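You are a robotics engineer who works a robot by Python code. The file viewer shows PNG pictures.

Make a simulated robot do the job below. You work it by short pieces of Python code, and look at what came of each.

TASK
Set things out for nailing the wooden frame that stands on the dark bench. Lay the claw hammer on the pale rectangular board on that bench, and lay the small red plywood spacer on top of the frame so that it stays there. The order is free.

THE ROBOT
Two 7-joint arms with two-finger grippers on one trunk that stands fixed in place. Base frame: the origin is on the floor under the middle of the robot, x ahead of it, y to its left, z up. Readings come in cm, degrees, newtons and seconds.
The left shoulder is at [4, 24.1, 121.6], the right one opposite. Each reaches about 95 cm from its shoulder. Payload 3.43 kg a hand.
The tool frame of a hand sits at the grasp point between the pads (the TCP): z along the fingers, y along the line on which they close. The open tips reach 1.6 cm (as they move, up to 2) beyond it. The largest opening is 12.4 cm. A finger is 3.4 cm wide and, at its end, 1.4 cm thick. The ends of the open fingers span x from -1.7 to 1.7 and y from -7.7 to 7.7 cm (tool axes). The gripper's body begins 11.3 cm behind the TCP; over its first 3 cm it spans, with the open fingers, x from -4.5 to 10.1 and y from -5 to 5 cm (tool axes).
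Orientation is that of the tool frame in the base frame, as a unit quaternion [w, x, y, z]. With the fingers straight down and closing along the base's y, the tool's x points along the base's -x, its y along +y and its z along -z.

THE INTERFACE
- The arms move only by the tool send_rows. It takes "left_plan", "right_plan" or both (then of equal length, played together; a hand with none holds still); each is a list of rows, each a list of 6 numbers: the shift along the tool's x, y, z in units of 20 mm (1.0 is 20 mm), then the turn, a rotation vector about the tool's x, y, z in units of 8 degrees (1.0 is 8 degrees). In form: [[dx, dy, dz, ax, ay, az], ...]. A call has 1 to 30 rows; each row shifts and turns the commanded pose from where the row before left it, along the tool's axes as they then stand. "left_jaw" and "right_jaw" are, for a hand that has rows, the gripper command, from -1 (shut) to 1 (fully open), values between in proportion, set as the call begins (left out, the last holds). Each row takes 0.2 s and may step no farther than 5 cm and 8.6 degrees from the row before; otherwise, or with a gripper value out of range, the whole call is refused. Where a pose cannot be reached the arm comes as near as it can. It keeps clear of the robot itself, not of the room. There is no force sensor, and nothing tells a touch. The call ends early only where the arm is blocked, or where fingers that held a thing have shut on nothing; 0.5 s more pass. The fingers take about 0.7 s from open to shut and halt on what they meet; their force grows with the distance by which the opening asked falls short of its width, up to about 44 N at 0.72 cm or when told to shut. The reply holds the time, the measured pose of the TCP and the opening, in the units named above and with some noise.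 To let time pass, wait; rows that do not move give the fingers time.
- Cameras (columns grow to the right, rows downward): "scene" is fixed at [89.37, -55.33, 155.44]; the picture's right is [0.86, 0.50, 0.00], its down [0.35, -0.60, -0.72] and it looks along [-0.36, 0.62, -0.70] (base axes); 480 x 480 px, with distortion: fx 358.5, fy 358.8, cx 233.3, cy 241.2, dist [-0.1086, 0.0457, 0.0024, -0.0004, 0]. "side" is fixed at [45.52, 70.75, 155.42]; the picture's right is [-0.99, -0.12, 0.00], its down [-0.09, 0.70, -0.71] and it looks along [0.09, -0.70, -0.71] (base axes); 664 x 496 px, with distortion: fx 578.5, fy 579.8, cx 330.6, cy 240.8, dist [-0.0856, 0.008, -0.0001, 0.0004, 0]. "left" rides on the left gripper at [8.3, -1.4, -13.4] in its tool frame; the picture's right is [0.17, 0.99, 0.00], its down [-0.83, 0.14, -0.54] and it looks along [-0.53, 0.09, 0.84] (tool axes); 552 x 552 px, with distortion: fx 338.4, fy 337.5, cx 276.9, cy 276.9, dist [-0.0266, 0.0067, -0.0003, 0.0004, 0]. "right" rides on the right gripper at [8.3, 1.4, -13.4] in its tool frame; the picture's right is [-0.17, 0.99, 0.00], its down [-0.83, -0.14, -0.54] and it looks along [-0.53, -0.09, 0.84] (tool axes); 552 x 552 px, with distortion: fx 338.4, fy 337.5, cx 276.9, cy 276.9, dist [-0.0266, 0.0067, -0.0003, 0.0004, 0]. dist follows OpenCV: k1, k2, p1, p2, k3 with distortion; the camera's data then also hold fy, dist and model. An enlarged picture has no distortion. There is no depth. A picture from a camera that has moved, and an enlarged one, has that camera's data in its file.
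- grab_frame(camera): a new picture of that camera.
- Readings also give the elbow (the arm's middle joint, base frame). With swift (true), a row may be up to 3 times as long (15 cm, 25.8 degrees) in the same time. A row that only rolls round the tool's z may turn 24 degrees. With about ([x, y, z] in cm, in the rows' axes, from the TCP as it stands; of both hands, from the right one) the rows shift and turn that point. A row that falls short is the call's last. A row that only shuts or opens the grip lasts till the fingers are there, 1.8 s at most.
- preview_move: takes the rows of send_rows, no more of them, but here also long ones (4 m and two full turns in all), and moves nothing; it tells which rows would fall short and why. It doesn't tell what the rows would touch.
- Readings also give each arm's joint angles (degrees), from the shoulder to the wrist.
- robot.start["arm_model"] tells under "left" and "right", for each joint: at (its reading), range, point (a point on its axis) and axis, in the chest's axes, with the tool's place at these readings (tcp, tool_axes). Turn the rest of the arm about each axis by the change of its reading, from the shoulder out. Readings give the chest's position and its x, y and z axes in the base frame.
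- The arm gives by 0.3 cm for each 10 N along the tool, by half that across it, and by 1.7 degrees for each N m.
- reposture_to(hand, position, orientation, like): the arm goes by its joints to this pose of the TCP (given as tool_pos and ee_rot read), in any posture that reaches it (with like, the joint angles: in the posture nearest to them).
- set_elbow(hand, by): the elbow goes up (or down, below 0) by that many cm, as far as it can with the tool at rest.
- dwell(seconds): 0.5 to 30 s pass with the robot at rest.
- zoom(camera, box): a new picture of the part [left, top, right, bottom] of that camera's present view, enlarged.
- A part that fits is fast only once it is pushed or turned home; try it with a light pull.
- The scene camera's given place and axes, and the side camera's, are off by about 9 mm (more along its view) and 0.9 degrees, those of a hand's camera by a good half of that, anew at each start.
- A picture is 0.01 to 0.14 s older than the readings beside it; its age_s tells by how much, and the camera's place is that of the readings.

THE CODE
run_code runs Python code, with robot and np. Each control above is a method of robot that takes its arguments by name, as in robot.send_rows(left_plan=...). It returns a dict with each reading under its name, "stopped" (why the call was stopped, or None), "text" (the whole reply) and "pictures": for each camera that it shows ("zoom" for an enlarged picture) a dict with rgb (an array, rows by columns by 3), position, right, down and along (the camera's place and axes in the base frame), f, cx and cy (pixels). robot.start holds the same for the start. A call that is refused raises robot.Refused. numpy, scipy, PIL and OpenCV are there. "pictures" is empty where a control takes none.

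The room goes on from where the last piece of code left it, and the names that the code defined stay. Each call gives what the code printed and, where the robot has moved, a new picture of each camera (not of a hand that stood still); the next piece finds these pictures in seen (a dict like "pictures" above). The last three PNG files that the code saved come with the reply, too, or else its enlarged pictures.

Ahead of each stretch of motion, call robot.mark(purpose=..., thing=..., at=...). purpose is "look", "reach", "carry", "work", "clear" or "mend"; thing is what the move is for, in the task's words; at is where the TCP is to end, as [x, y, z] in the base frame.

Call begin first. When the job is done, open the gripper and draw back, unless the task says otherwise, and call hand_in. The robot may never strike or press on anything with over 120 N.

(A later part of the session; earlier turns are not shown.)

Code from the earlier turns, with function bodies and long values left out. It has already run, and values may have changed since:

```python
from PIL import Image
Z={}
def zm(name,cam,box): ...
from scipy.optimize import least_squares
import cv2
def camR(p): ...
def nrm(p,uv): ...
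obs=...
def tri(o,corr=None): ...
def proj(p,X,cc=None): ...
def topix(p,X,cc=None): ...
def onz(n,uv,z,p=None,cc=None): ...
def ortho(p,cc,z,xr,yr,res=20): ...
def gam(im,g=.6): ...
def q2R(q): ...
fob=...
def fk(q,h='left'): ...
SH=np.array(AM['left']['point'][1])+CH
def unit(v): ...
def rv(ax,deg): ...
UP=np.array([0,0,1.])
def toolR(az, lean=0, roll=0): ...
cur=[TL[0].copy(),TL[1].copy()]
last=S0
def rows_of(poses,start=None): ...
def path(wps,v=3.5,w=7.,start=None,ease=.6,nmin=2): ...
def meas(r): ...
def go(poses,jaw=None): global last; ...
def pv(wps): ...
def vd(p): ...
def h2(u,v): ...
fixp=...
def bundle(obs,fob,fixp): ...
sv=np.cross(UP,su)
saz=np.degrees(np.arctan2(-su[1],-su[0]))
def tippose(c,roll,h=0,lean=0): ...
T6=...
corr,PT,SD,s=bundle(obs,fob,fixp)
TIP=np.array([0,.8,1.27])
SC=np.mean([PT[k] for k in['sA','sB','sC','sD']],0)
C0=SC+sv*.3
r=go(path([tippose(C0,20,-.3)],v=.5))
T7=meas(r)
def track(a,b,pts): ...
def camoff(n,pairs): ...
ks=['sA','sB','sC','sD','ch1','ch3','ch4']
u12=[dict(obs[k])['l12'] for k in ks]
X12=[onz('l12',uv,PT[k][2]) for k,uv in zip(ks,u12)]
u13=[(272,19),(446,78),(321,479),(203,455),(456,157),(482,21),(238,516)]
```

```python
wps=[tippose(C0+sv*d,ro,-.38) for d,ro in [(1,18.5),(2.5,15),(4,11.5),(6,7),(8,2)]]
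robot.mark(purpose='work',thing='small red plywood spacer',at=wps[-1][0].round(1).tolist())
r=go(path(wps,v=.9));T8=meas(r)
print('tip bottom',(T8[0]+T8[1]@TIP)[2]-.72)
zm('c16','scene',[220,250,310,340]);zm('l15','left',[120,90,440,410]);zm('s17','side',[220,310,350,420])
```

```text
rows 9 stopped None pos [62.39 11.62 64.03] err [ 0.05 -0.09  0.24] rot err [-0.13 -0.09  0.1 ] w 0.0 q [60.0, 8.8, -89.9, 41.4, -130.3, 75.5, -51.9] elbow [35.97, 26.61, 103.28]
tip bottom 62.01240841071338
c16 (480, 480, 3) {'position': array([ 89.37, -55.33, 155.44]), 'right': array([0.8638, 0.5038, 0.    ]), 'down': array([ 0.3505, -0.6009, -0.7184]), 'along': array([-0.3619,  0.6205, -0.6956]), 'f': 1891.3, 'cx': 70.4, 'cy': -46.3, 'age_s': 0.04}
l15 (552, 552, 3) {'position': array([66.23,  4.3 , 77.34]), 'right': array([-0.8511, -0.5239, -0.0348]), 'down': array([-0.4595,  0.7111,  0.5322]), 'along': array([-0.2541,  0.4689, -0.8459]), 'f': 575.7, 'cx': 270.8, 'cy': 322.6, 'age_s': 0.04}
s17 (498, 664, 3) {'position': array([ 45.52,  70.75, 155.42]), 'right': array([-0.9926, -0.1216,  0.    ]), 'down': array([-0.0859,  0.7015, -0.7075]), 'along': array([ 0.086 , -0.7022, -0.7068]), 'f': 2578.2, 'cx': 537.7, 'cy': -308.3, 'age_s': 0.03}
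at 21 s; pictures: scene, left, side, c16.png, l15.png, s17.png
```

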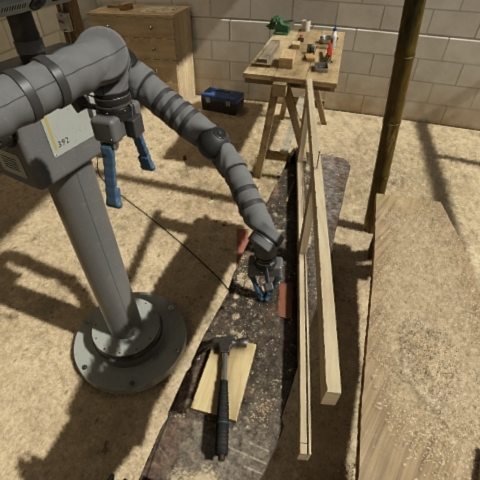

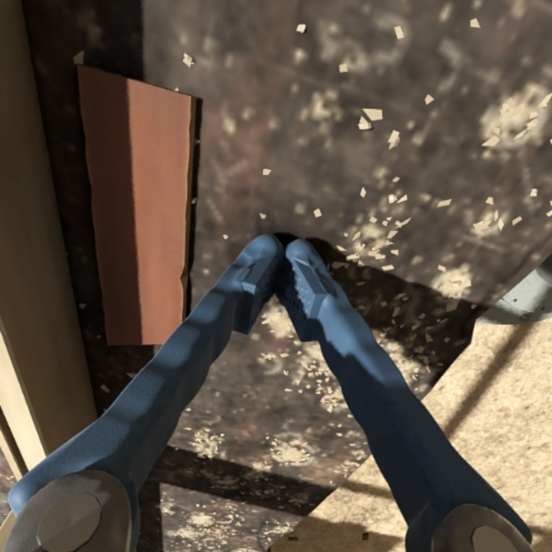

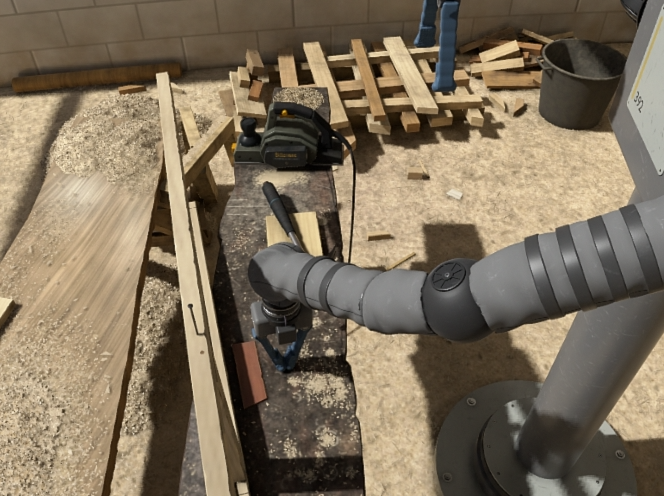

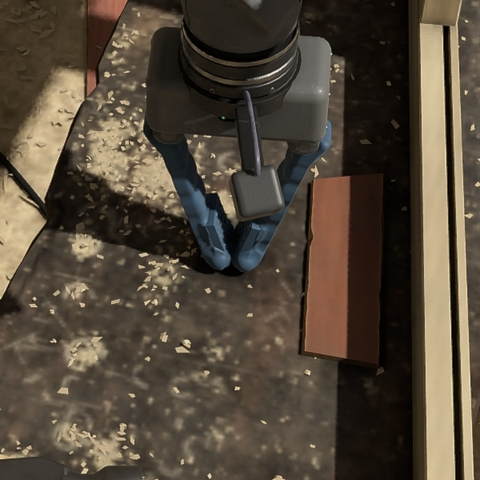

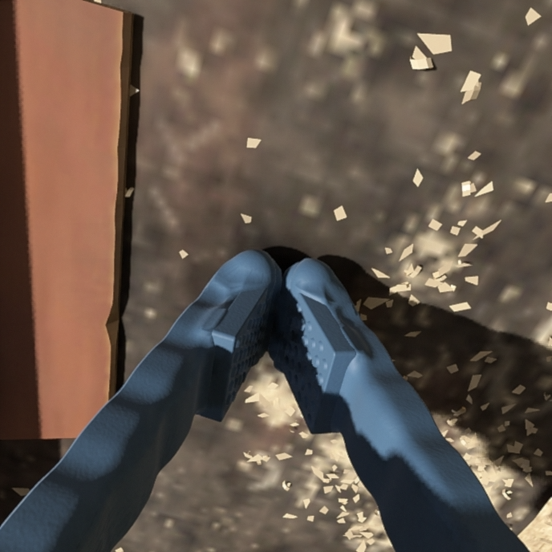

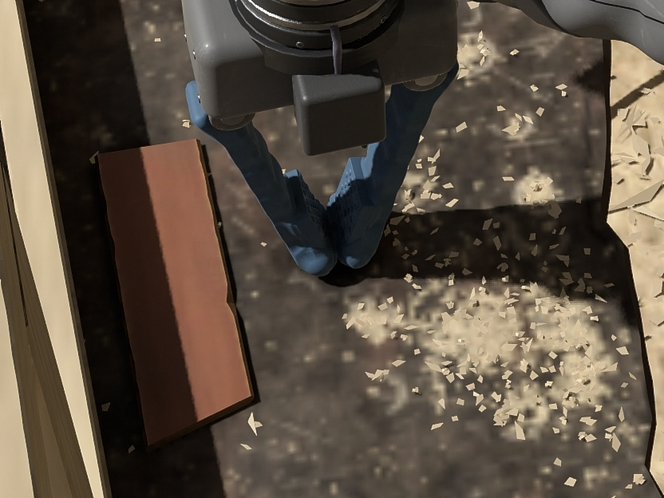

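```python
Z['l16']=seen['left']
so={'A':[('s17',(98,153)),('c16',(376,364)),('l16',(78,65))],'B':[('s17',(197,139)),('c16',(304,351)),('l16',(191,96))],
'C':[('s17',(250,396)),('c16',(314,177))],'D':[('s17',(147,445)),('c16',(384,173)),('l16',(107,345))]}
SP={}
U=unit((PT['nb']-(PT['tN']+PT['tF'])/2)*[1,1,0]);V=np.cross(UP,U)
fa=onz('l6',h2(112,50),61.7);fb=onz('l6',h2(143,1050),61.7);print(vd(fa),vd(fb))
for k,o in so.items():
    SP[k],e=tri(o,corr);print(k,SP[k].round(2),e,'moved',(SP[k]-PT['s'+k]).round(2),'gap',round(vd(SP[k]),2))
print(onz('l12',h2(497,0),61.7),vd(onz('l12',h2(497,0),61.7)),vd(onz('l12',h2(362,1100),61.7)),vd(onz('l12',h2(318,0),66.6)))
print(camoff('l15',[(PT['ch1'],(130,192))]+[]))
zm('l17','left',[235,215,345,325]);zm('c17','scene',[245,280,280,315]);zm('s18','side',[260,352,310,390])
for n in('l17','c17','s18'): Image.fromarray(gam(Z[n]['rgb'],.55)).save(n+'.png')
print(fk(last['left_joint angles'])[0],T8[0])
```

```text
-0.21731889560157916 -0.10113477968236627
A [73.36  8.5  62.15] [0.08, 0.03, 0.07] moved [-0.67 -0.34 -0.01] gap 1.9
B [69.27  7.23 62.09] [0.04, 0.05, 0.09] moved [-0.61 -0.25  0.04] gap 6.16
C [64.44 19.38 62.27] [0.02, 0.02] moved [-0.44 -0.22  0.11] gap 5.96
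D [68.05 21.96 62.19] [0.07, 0.08, 0.14] moved [-0.51 -0.28 -0.05] gap 1.63
[75.51051473  9.26622252 61.7       ] -0.38239193095326846 -0.07202483121737878 -0.35375132483786526
(array([ 1.277, -2.14 , -0.476]), np.float64(0.0))
l17 (552, 552, 3) {'position': array([66.23,  4.3 , 77.34]), 'right': array([-0.8511, -0.5239, -0.0348]), 'down': array([-0.4595,  0.7111,  0.5322]), 'along': array([-0.2541,  0.4689, -0.8459]), 'f': 1690.3, 'cx': 210.4, 'cy': 310.4, 'age_s': 0.04}
c17 (480, 480, 3) {'position': array([ 89.37, -55.33, 155.44]), 'right': array([0.8638, 0.5038, 0.    ]), 'down': array([ 0.3505, -0.6009, -0.7184]), 'along': array([-0.3619,  0.6205, -0.6956]), 'f': 4872.8, 'cx': -158.9, 'cy': -527.0, 'age_s': 0.04}
s18 (498, 664, 3) {'position': array([ 45.52,  70.75, 155.42]), 'right': array([-0.9926, -0.1216,  0.    ]), 'down': array([-0.0859,  0.7015, -0.7075]), 'along': array([ 0.086 , -0.7022, -0.7068]), 'f': 7463.0, 'cx': 924.2, 'cy': -1436.0, 'age_s': 0.03}
[62.19346999 11.65032514 63.87324787] [62.39 11.62 64.03]
at 21 s; pictures: l17.png, c17.png, s18.png
```

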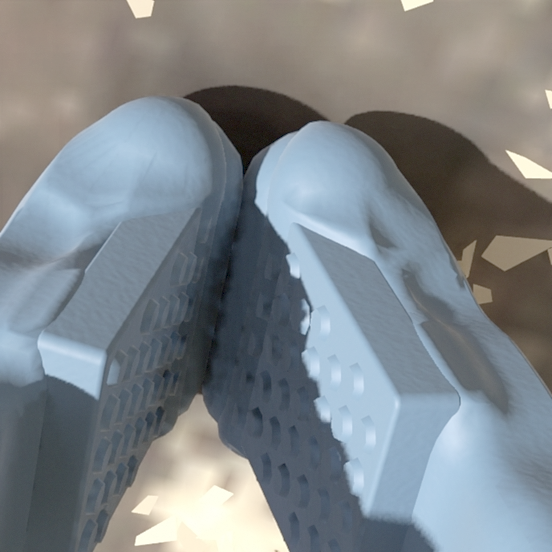

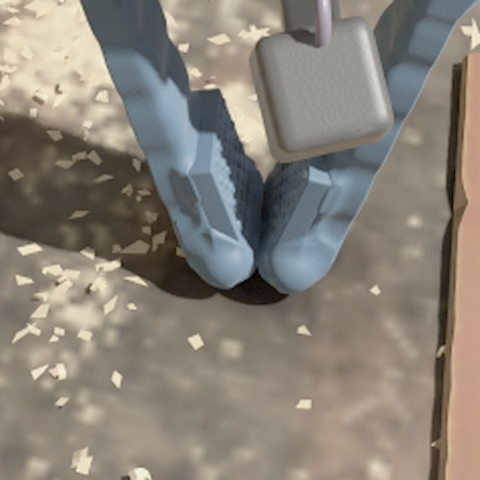

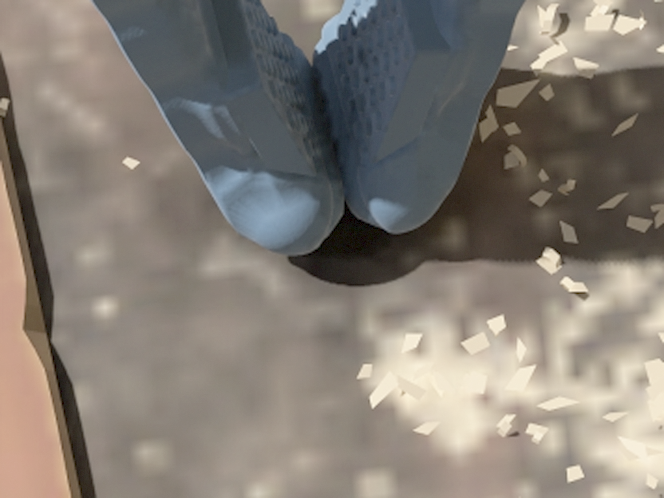

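```python
SC=np.mean(list(SP.values()),0);SC[2]=62.15;C1=SC-sv*.1
robot.mark(purpose='mend',thing='small red plywood spacer',at=tippose(C1,18)[0].round(1).tolist())
ps=path([tippose(C1+sv*6,5,1.0),tippose(C1+sv*1.2,16,1.2),tippose(C1,18,.4)],v=1.7)
ps+=[tippose(C1,18,-.15),tippose(C1,18,-.45),tippose(C1,18,-.6)]
r=go(ps);T9=meas(r);print('tip bottom',(T9[0]+T9[1]@TIP)[2]-.72)
robot.mark(purpose='work',thing='small red plywood spacer',at=tippose(C1+sv*7.5,3)[0].round(1).tolist())
r=go([tippose(C1+sv*d,18-2*d,h) for d,h in [(.3,-.68),(.8,-.75),(1.5,-.78),(2.1,-.78),(2.5,-.78)]]);T9=meas(r);print('tip bottom',(T9[0]+T9[1]@TIP)[2]-.72)
zm('c18','scene',[220,250,310,340]);zm('s19','side',[220,310,350,420])
```

```text
rows 9 stopped None pos [69.35 14.52 64.32] err [0.14 0.07 0.59] rot err [-0.02 -0.09  0.05] w 0.0 q [60.2, 5.6, -91.6, 33.7, -138.9, 62.8, -43.5] elbow [35.65, 24.72, 103.45]
tip bottom 62.144478551680365
rows 5 stopped None pos [67.42 13.6  64.13] err [0.41 0.05 0.62] rot err [ 0.26 -0.27 -0.14] w 0.0 q [60.4, 6.5, -91.4, 36.0, -135.9, 66.7, -46.6] elbow [35.99, 25.28, 103.57]
tip bottom 61.989634189025665
c18 (480, 480, 3) {'position': array([ 89.37, -55.33, 155.44]), 'right': array([0.8638, 0.5038, 0.    ]), 'down': array([ 0.3505, -0.6009, -0.7184]), 'along': array([-0.3619,  0.6205, -0.6956]), 'f': 1891.3, 'cx': 70.4, 'cy': -46.3, 'age_s': 0.045}
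s19 (498, 664, 3) {'position': array([ 45.52,  70.75, 155.42]), 'right': array([-0.9926, -0.1216,  0.    ]), 'down': array([-0.0859,  0.7015, -0.7075]), 'along': array([ 0.086 , -0.7022, -0.7068]), 'f': 2578.2, 'cx': 537.7, 'cy': -308.3, 'age_s': 0.036}
at 25 s; pictures: scene, left, side, c18.png, s19.png
```

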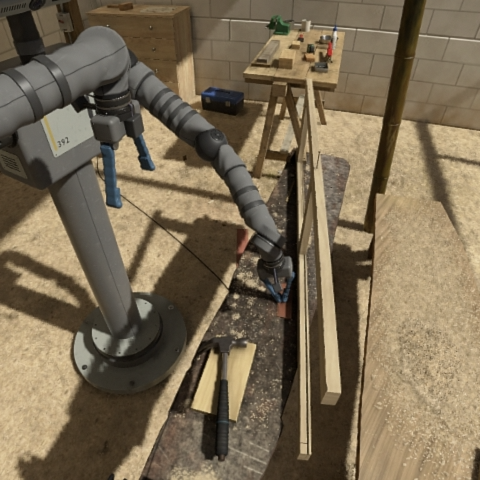

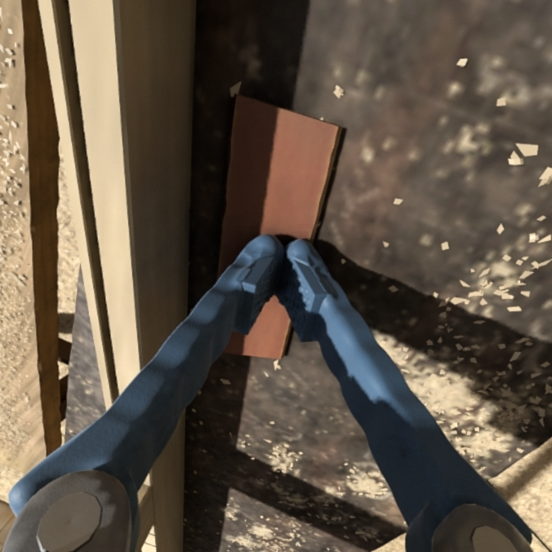

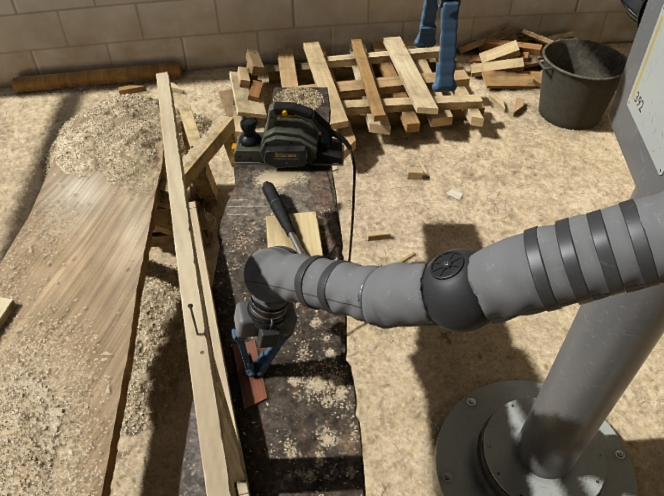

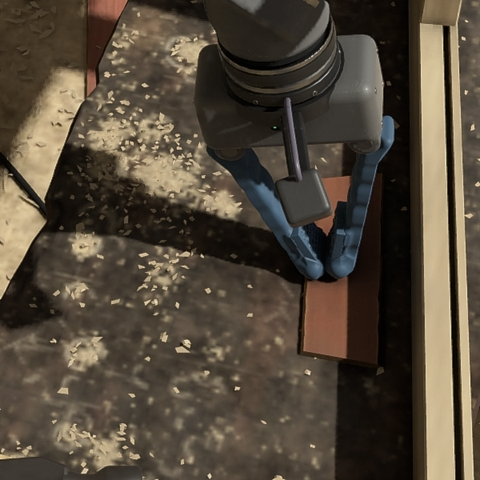

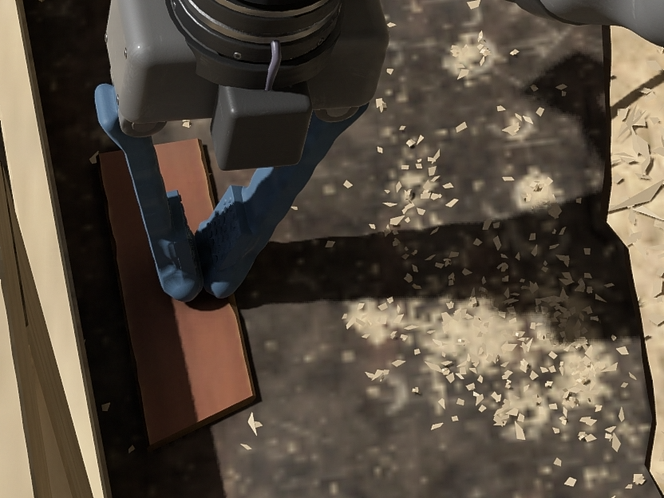

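```python
def tipz(r):
    p,R=meas(r);q=fk(r['left_joint angles'])
    return round((p+R@TIP)[2]-.72,2),round((q[0]+q[1]@TIP)[2]-.72,2)
print(tipz(last))
robot.mark(purpose='work',thing='small red plywood spacer',at=tippose(C1+sv*9,3)[0].round(1).tolist())
r=go([tippose(C1+sv*2.8,13.5,-.78),tippose(C1+sv*3.1,14,-.78)]);print(tipz(r))
zm('c19','scene',[245,270,305,330]);zm('s20','side',[220,310,350,420])
```

```text
(np.float64(61.99), np.float64(61.89))
rows 2 stopped None pos [66.4  13.38 63.78] err [-0.03  0.06  0.26] rot err [ 0.02 -0.14  0.09] w 0.0 q [60.1, 8.8, -92.7, 41.8, -138.6, 67.0, -41.4] elbow [35.72, 26.53, 103.0]
(np.float64(61.63), np.float64(61.65))
c19 (480, 480, 3) {'position': array([ 89.37, -55.33, 155.44]), 'right': array([0.8638, 0.5038, 0.    ]), 'down': array([ 0.3505, -0.6009, -0.7184]), 'along': array([-0.3619,  0.6205, -0.6956]), 'f': 2834.2, 'cx': -92.5, 'cy': -227.5, 'age_s': 0.03}
s20 (498, 664, 3) {'position': array([ 45.52,  70.75, 155.42]), 'right': array([-0.9926, -0.1216,  0.    ]), 'down': array([-0.0859,  0.7015, -0.7075]), 'along': array([ 0.086 , -0.7022, -0.7068]), 'f': 2578.2, 'cx': 537.7, 'cy': -308.3, 'age_s': 0.02}
at 26 s; pictures: scene, left, side, c19.png, s20.png
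```

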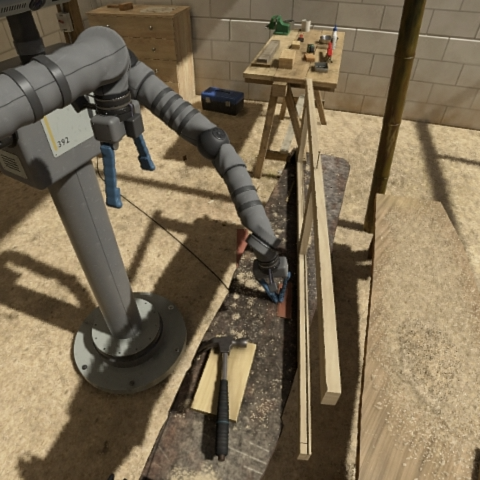

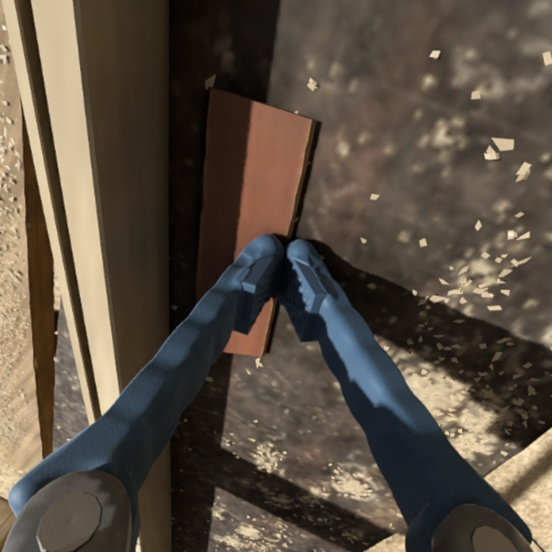

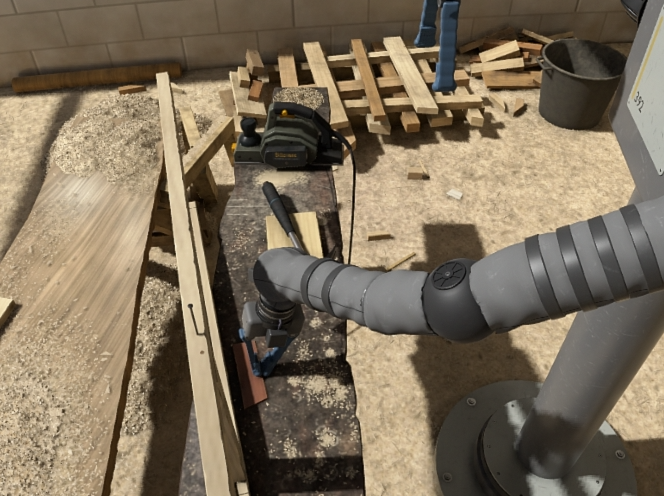

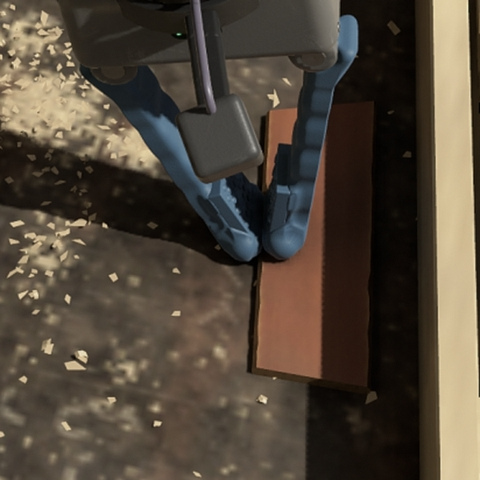

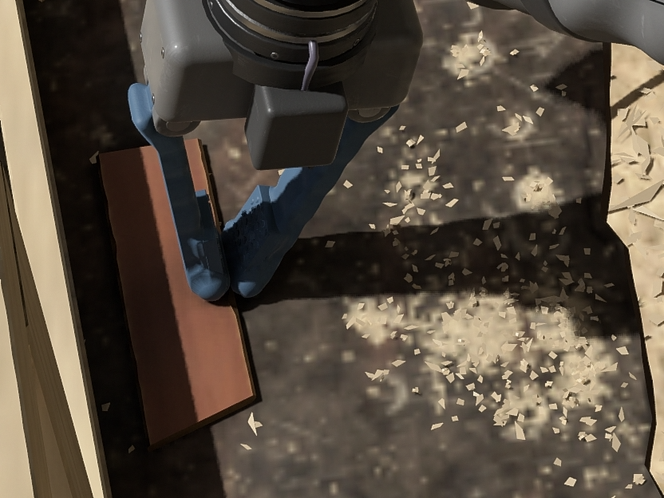

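```python
TIPF=np.array([0,-.8,1.27])
def farpose(c,roll,z):
    R=toolR(saz,0,roll);c=np.array(c,float).copy();c[2]=z+.72;return (c-R@TIPF,R)
F0=cur[0]+cur[1]@TIPF;print(F0)
r=go([farpose(F0+sv*d,ro,z) for d,ro,z in [(.1,13,61.7),(.4,12,61.68),(.8,11.5,61.68),(1.2,11,61.68),(1.5,11,61.68)]]);print(tipz(r))
zm('c20','scene',[245,270,305,330]);zm('s21','side',[220,310,350,420])
```

```text
[67.4369854  13.72505076 62.47707503]
rows 5 stopped None pos [65.21 12.81 63.83] err [0.12 0.03 0.34] rot err [-0.26 -0.29 -0.16] w 0.0 q [60.0, 9.2, -92.2, 42.8, -136.3, 68.8, -43.6] elbow [35.54, 27.05, 102.99]
(np.float64(61.71), np.float64(61.53))
c20 (480, 480, 3) {'position': array([ 89.37, -55.33, 155.44]), 'right': array([0.8638, 0.5038, 0.    ]), 'down': array([ 0.3505, -0.6009, -0.7184]), 'along': array([-0.3619,  0.6205, -0.6956]), 'f': 2834.2, 'cx': -92.5, 'cy': -227.5, 'age_s': 0.049}
s21 (498, 664, 3) {'position': array([ 45.52,  70.75, 155.42]), 'right': array([-0.9926, -0.1216,  0.    ]), 'down': array([-0.0859,  0.7015, -0.7075]), 'along': array([ 0.086 , -0.7022, -0.7068]), 'f': 2578.2, 'cx': 537.7, 'cy': -308.3, 'age_s': 0.04}
at 27 s; pictures: scene, left, side, c20.png, s21.png
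```

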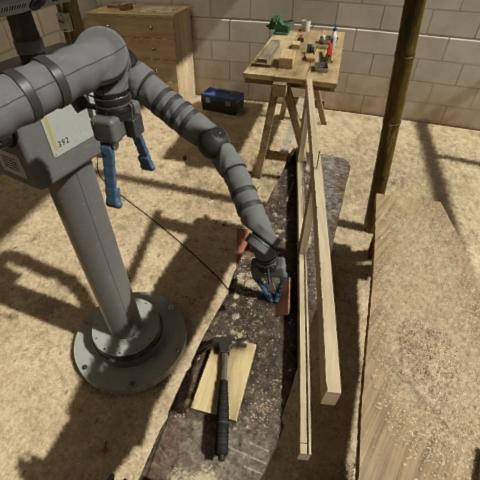

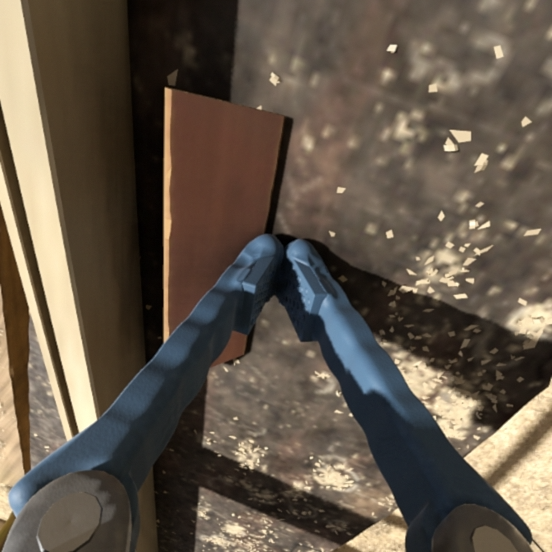

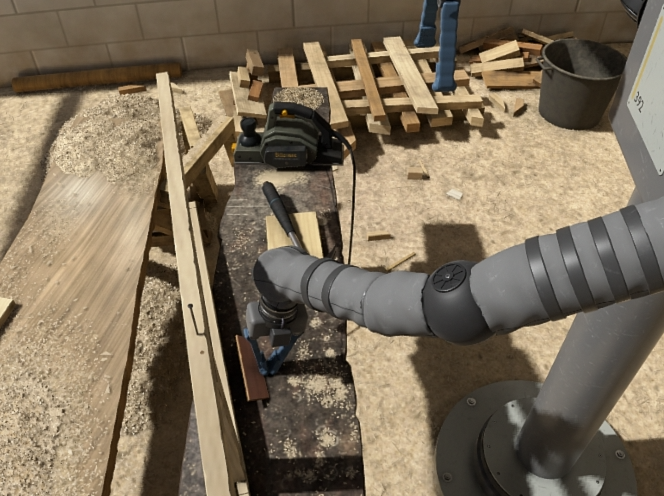

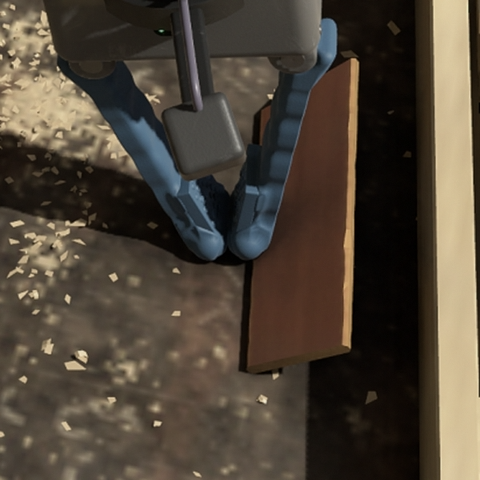

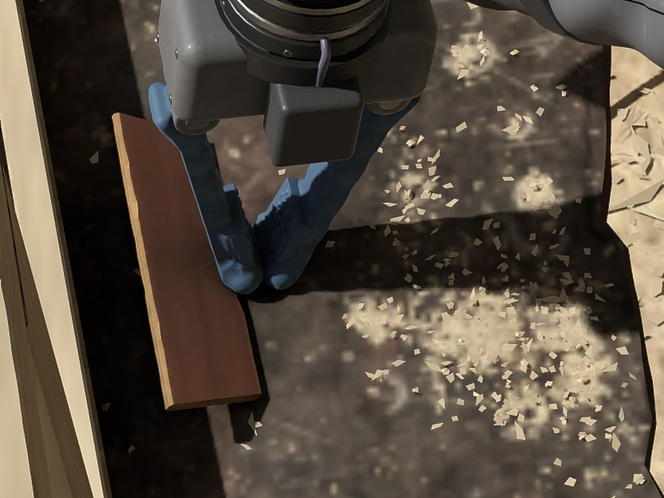

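```python
F1=cur[0]+cur[1]@TIPF
ps=[farpose(F1,11,z) for z in (61.9,62.1,62.3,62.6,63.2,63.9)]
robot.mark(purpose='mend',thing='small red plywood spacer',at=ps[-1][0].round(1).tolist())
r=go(ps);print(tipz(r))
zm('c21','scene',[245,270,305,330]);zm('s22','side',[220,310,350,420]);zm('l18','left',[70,50,410,390])
for n in('l18','c21','s22'): Image.fromarray(gam(Z[n]['rgb'],.6)).resize((Z[n]['rgb'].shape[1]*2,Z[n]['rgb'].shape[0]*2),Image.BICUBIC).save(n+'.png')
```

```text
rows 6 stopped None pos [65.19 12.96 65.68] err [ 0.1   0.18 -0.03] rot err [-0.13 -0.1  -0.14] w 0.0 q [61.9, 11.8, -93.0, 48.5, -136.8, 71.6, -42.0] elbow [35.94, 28.46, 104.1]
(np.float64(63.56), np.float64(63.52))
c21 (480, 480, 3) {'position': array([ 89.37, -55.33, 155.44]), 'right': array([0.8638, 0.5038, 0.    ]), 'down': array([ 0.3505, -0.6009, -0.7184]), 'along': array([-0.3619,  0.6205, -0.6956]), 'f': 2834.2, 'cx': -92.5, 'cy': -227.5, 'age_s': 0.035}
s22 (498, 664, 3) {'position': array([ 45.52,  70.75, 155.42]), 'right': array([-0.9926, -0.1216,  0.    ]), 'down': array([-0.0859,  0.7015, -0.7075]), 'along': array([ 0.086 , -0.7022, -0.7068]), 'f': 2578.2, 'cx': 537.7, 'cy': -308.3, 'age_s': 0.026}
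l18 (552, 552, 3) {'position': array([67.06,  4.85, 79.1 ]), 'right': array([-0.8346, -0.5187, -0.1857]), 'down': array([-0.5348,  0.682 ,  0.4989]), 'along': array([-0.1321,  0.5157, -0.8465]), 'f': 539.1, 'cx': 336.5, 'cy': 368.9, 'age_s': 0.035}
at 29 s; pictures: scene, left, side, l18.png, c21.png, s22.png
```

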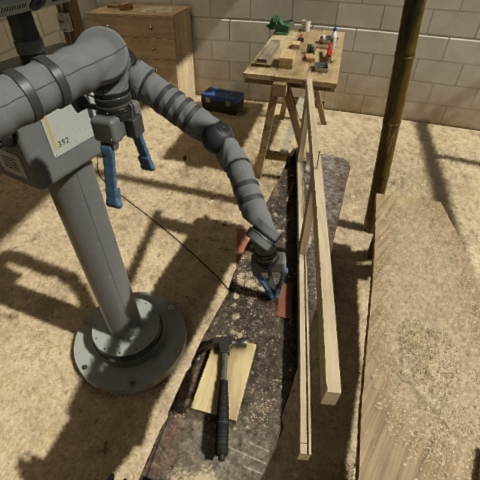

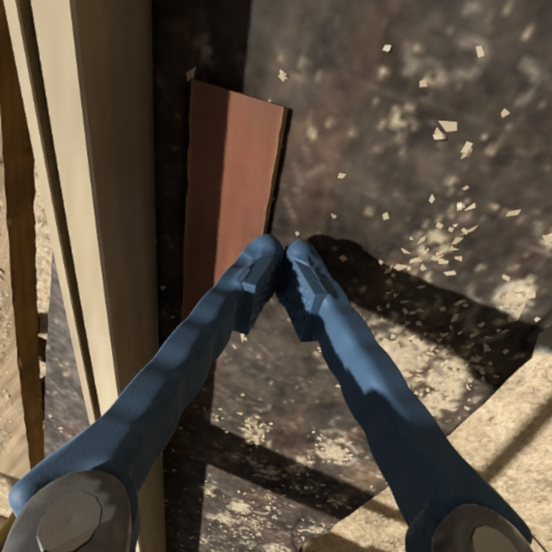

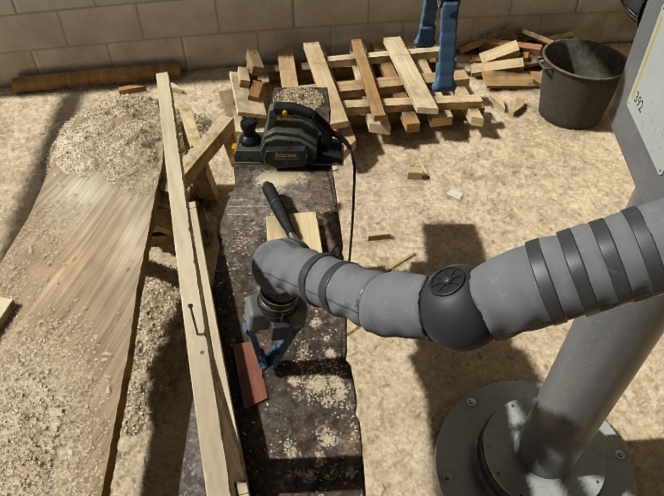

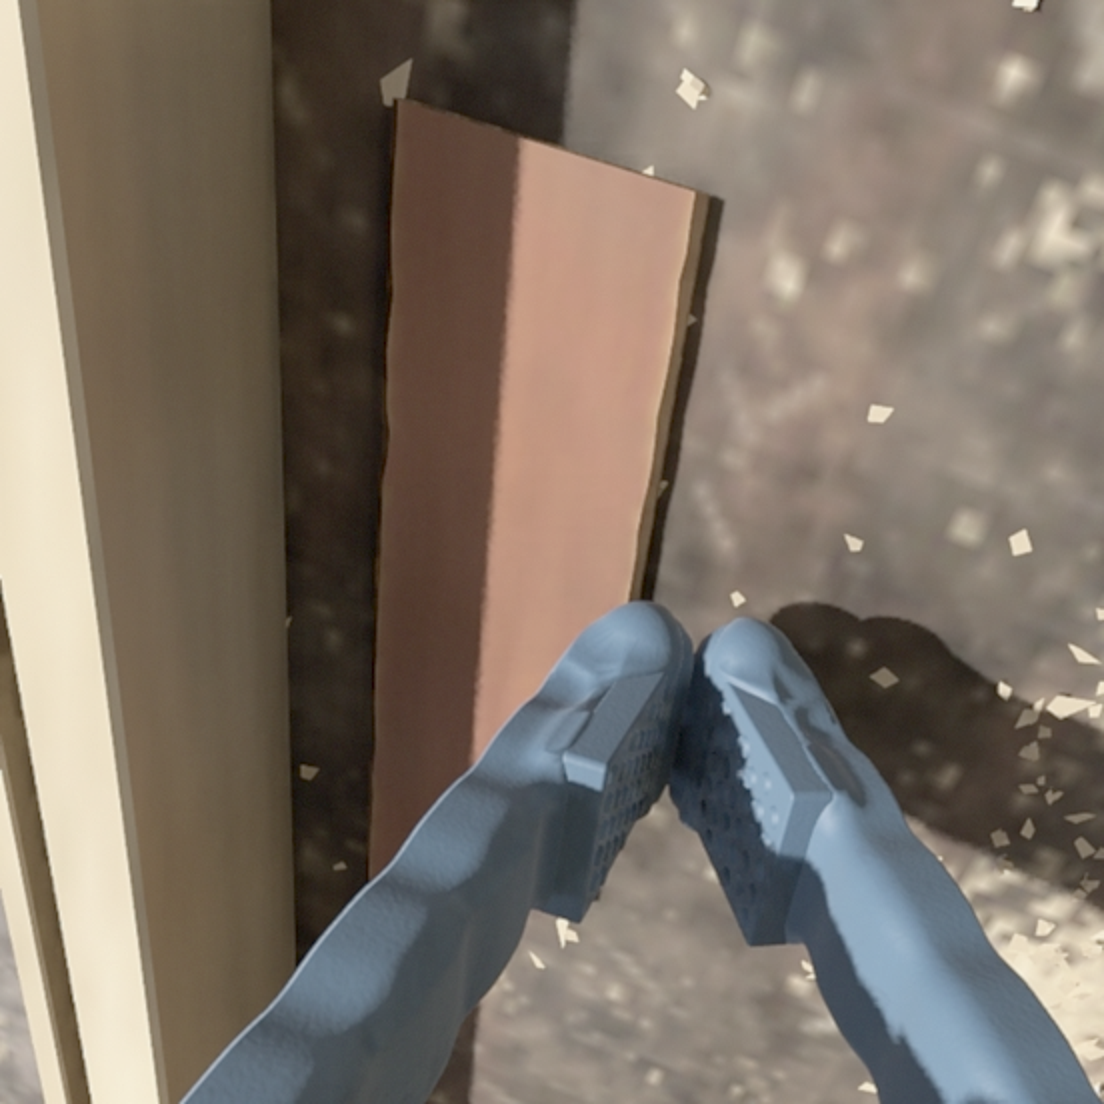

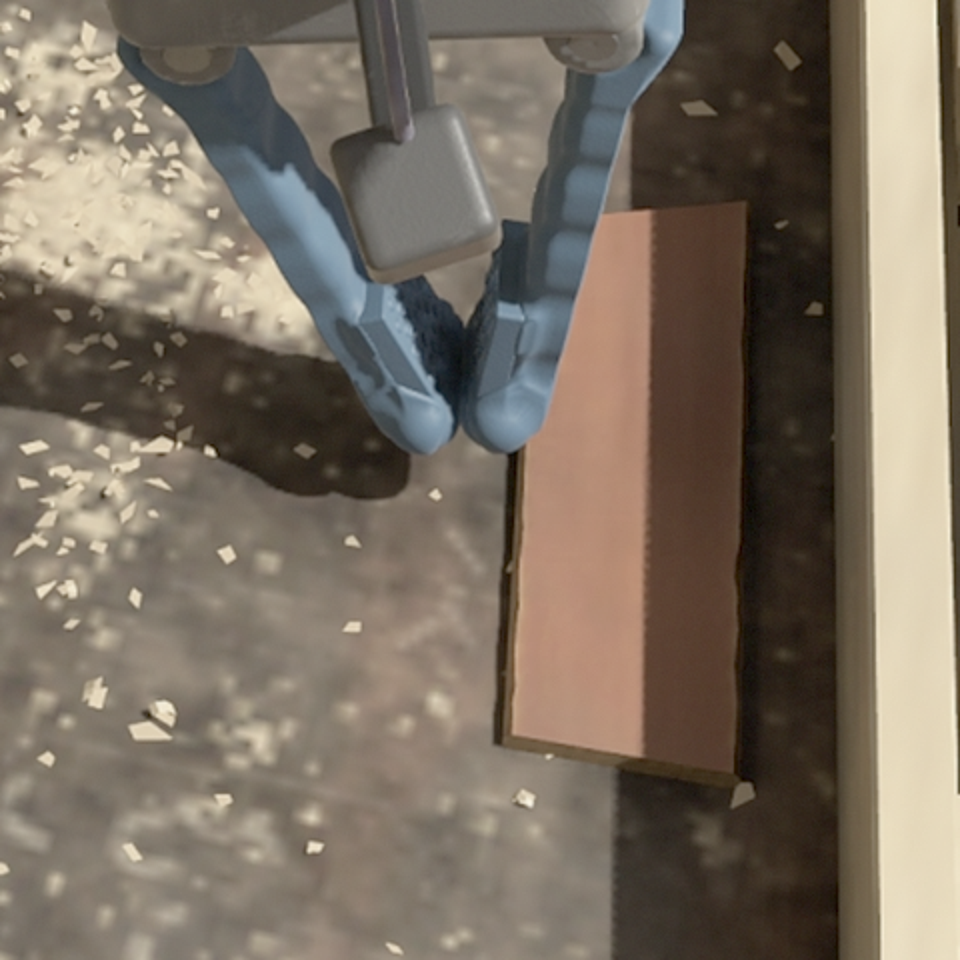

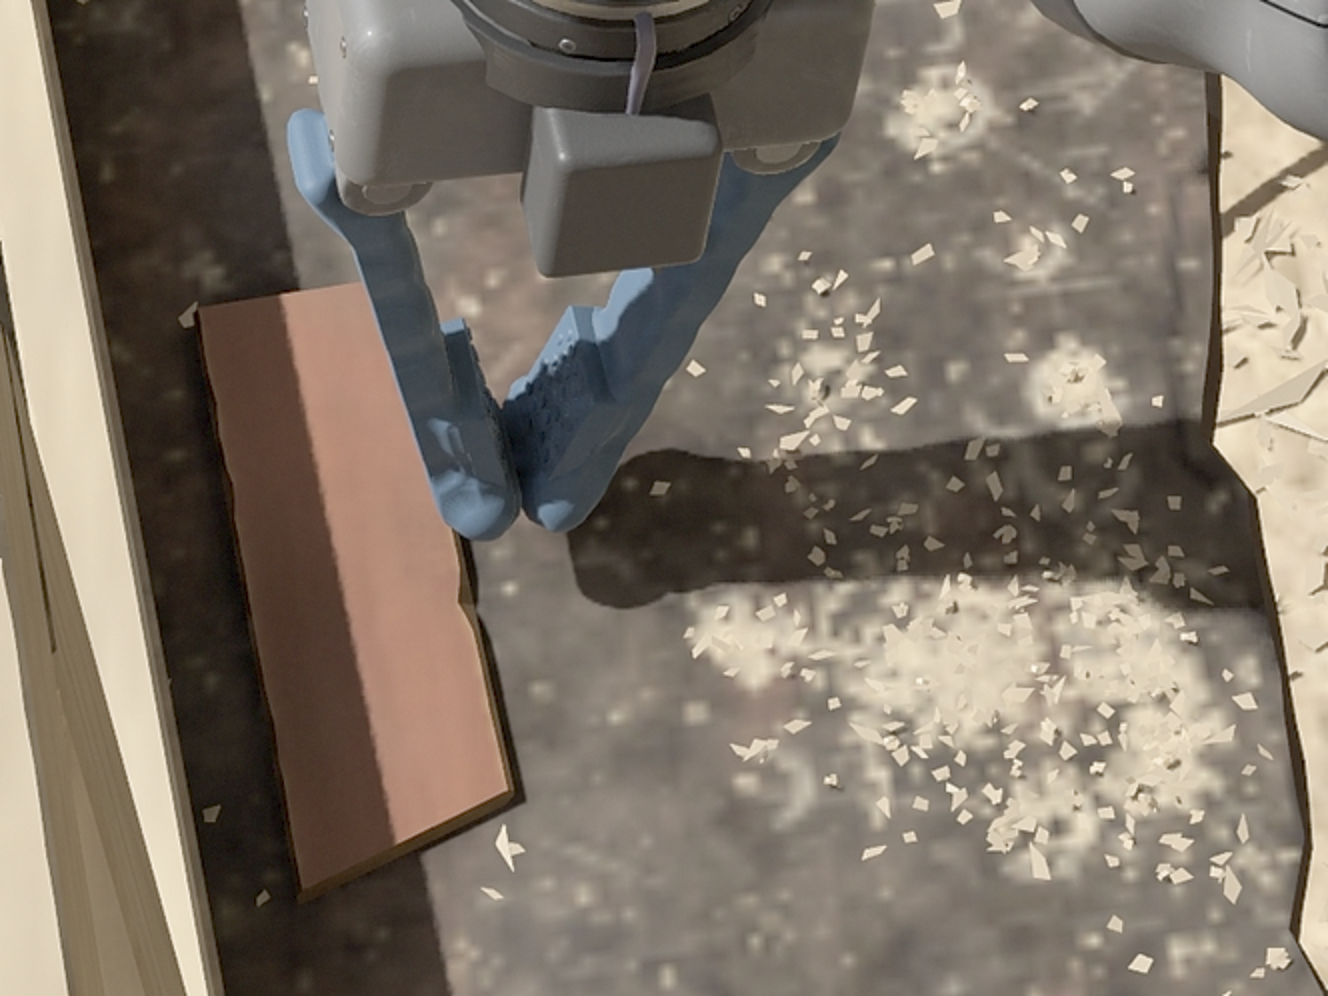

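```python
so={'A':[('s22',h2(199,307)),('c21',h2(734,774)),('l18',h2(397,99))],'B':[('c21',h2(511,735)),('l18',h2(696,190))],
'D':[('s22',h2(301,891)),('c21',h2(747,201))]}
for k,o in so.items(): SP[k],e=tri(o,corr)
SP['C']=onz('s22',h2(507,789),62.2)
ra=onz('l18',h2(271,0),61.7);rb=onz('l18',h2(295,950),61.7)
ra2=onz('c21',h2(839,900),61.7);rb2=onz('c21',h2(831,20),61.7)
O=PT['tN']*[1,1,0]-V*.25
def uv(p): return np.array([(p-O)@U,(p-O)@V,p[2]])
for k in 'ABCD': print(k,SP[k].round(2),uv(SP[k]).round(2))
for p in (ra,rb,ra2,rb2,fa,fb): print('rail',uv(p).round(2))
print('A by l18',uv(onz('l18',h2(397,99),62.15)).round(2),uv(onz('l18',h2(369,870),62.15)).round(2))
def onplane(n,px,v0=0):
    a=onz(n,px,60);b=onz(n,px,70);t=(v0-uv(a)[1])/(uv(b)[1]-uv(a)[1]);return a+t*(b-a)
for n,px in [('l1',(381,341)),('l1',(457,341)),('l2',(241,207)),('l2',(361,207))]: print('post',uv(onplane(n,px,.1)).round(1))
print('nail',uv(PT['nb']),'shoulder',uv(SH))
```

```text
A [73.35  8.54 62.18] [39.47  2.14 62.18]
B [69.2   7.26 62.04] [39.88  6.47 62.04]
C [64.35 19.25 62.2 ] [52.82  6.33 62.2 ]
D [67.98 21.92 62.17] [53.89  1.96 62.17]
rail [3.867e+01 5.000e-02 6.170e+01]
rail [56.68  0.18 61.7 ]
rail [3.714e+01 6.000e-02 6.170e+01]
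rail [59.67  0.14 61.7 ]
rail [3.913e+01 3.000e-02 6.170e+01]
rail [56.79  0.15 61.7 ]
A by l18 [39.53  2.14 62.15] [53.39  2.07 62.15]
post [63.   0.1 66.6]
post [68.7  0.1 66.7]
post [63.2  0.1 95.4]
post [68.7  0.1 95.5]
nail [ 64.82995926  -0.92388746 100.31085156] shoulder [ 80.58082679  60.29112723 121.51      ]
at 29 s; pictures: none, as the robot has not moved
```

```python
TIPO=np.array([0,7.0,1.0])
def W(u,v,z): return O+u*U+v*V+z*UP
faz=np.degrees(np.arctan2(-U[1],-U[0]))
def hook(u,v,zb,roll=40):
    R=toolR(faz-.4,0,roll);return (W(u,v,zb+.72)-R@TIPO,R)
def clear(p,R,w):
    # least distance of fingers / body to the frame
    y=w/2+.79;pts=[]
    for sx in(-1,1):
        for sy in(-1,1):
            for t in np.linspace(0,1,12): pts.append(([sx*1.09,sy*(y+(4.4-y)*t),1.2-11.5*t],.79))
            for z in(-11.3,-15): pts.append(([10.1 if sx>0 else -5,sy*5,z],0))
    pts.append(([0,0,-24.5],6))
    out=[]
    for q,rad in pts:
        a=uv(p+R@np.array(q));d=[]
        for lo,hi in [((0,-2.4,61.7),(120,.12,66.75)),((0,-2.4,95.5),(120,.3,100.4)),((63,-2.4,61.7),(68.7,.2,100)),((64.3,-1.4,100),(65.3,-.4,105.8))]:
            d.append(np.linalg.norm(a-np.clip(a,lo,hi))-rad)
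        out.append(min(d))
    return round(float(min(out)),2)
print(uv(cur[0]))
H1=hook(46.55,1.35,62.9)
ps=path([(W(46.55,7.3,71.5),toolR(faz,0,32)),hook(46.55,5.5,64.6),H1],v=2.4)
print([clear(p,R,12.4) for p,R in ps],[clear(p,R,0) for p,R in ps],[round(float((p+R@TIPO)[2]-.72),1) for p,R in ps])
t=pv(ps+[hook(46.55,1.25,61.5),hook(46.55,8.8,61.5)])
print(np.linalg.norm(H1[0]-24.5*H1[1][:,2]-SH))
```

```text
[46.55177589  8.13657042 65.71401933]
[0.66, 3.17, 5.72, 6.74, 6.82, 5.68, 3.16, 1.42, 0.3] [6.1, 6.11, 6.44, 6.17, 4.43, 2.3, 1.24, 0.5, 0.52] [63.8, 65.3, 66.3, 66.1, 65.6, 64.9, 64.2, 63.5, 62.9]
every row is in reach
67.78447334033332
at 29 s; pictures: scene, side
```

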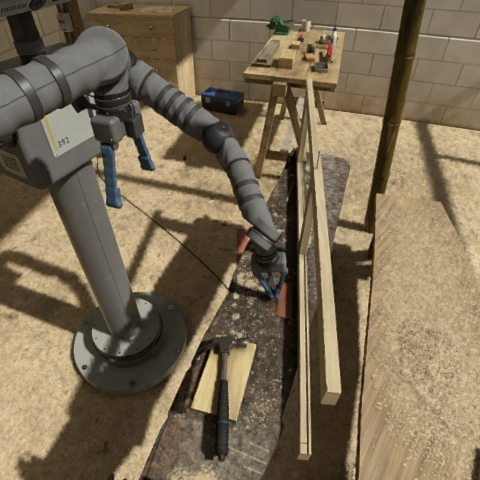

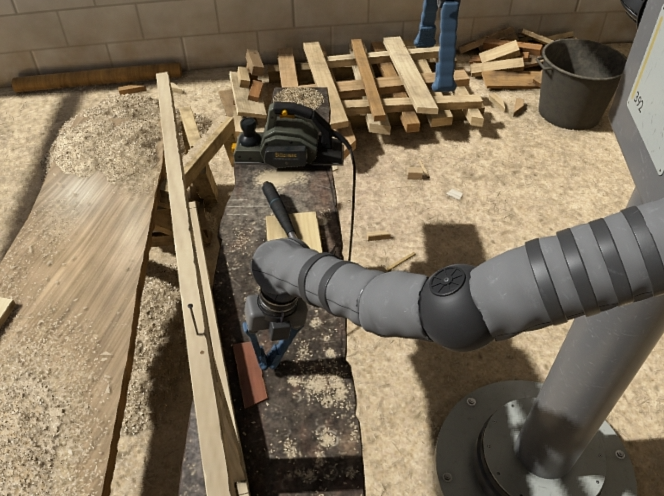

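```python
ps=path([(W(46.55,7.5,71.5),toolR(faz,0,32)),hook(46.55,5.5,64.6),hook(46.55,2.6,63.4)],v=2.4)+[hook(46.55,2.05,63.1),hook(46.55,1.75,62.9)]
robot.mark(purpose='reach',thing='small red plywood spacer',at=hook(46.55,1.3,61.7)[0].round(1).tolist())
r=go(ps,jaw=12.4);T10=meas(r);print(uv(T10[0]+T10[1]@TIPO))
def look3(tag,cb=[255,265,325,335],sb=[205,325,305,415],lb=[300,150,552,402],g=.6):
    zm('c'+tag,'scene',cb);zm('s'+tag,'side',sb);zm('l'+tag,'left',lb)
    for n in('c'+tag,'s'+tag,'l'+tag): Image.fromarray(gam(Z[n]['rgb'],g)).resize((Z[n]['rgb'].shape[1]*2,Z[n]['rgb'].shape[0]*2),Image.BICUBIC).save(n+'.png')
def zm(name,cam,box):
    Z[name]=robot.zoom(camera=cam,box=box)['pictures']['zoom'];Image.fromarray(Z[name]['rgb']).save(name+'.png');return Z[name]
look3('30')
```

```text
rows 11 stopped None pos [75.35 16.97 68.92] err [-0.01 -0.04  0.03] rot err [ 0.13  0.18 -0.01] w 12.41 q [67.9, 7.0, -115.5, 42.3, -150.3, 53.8, -9.4] elbow [37.47, 25.68, 106.17]
[46.53678214  1.78656662 63.6640349 ]
at 32 s; pictures: scene, left, side, c30.png, s30.png, l30.png
```

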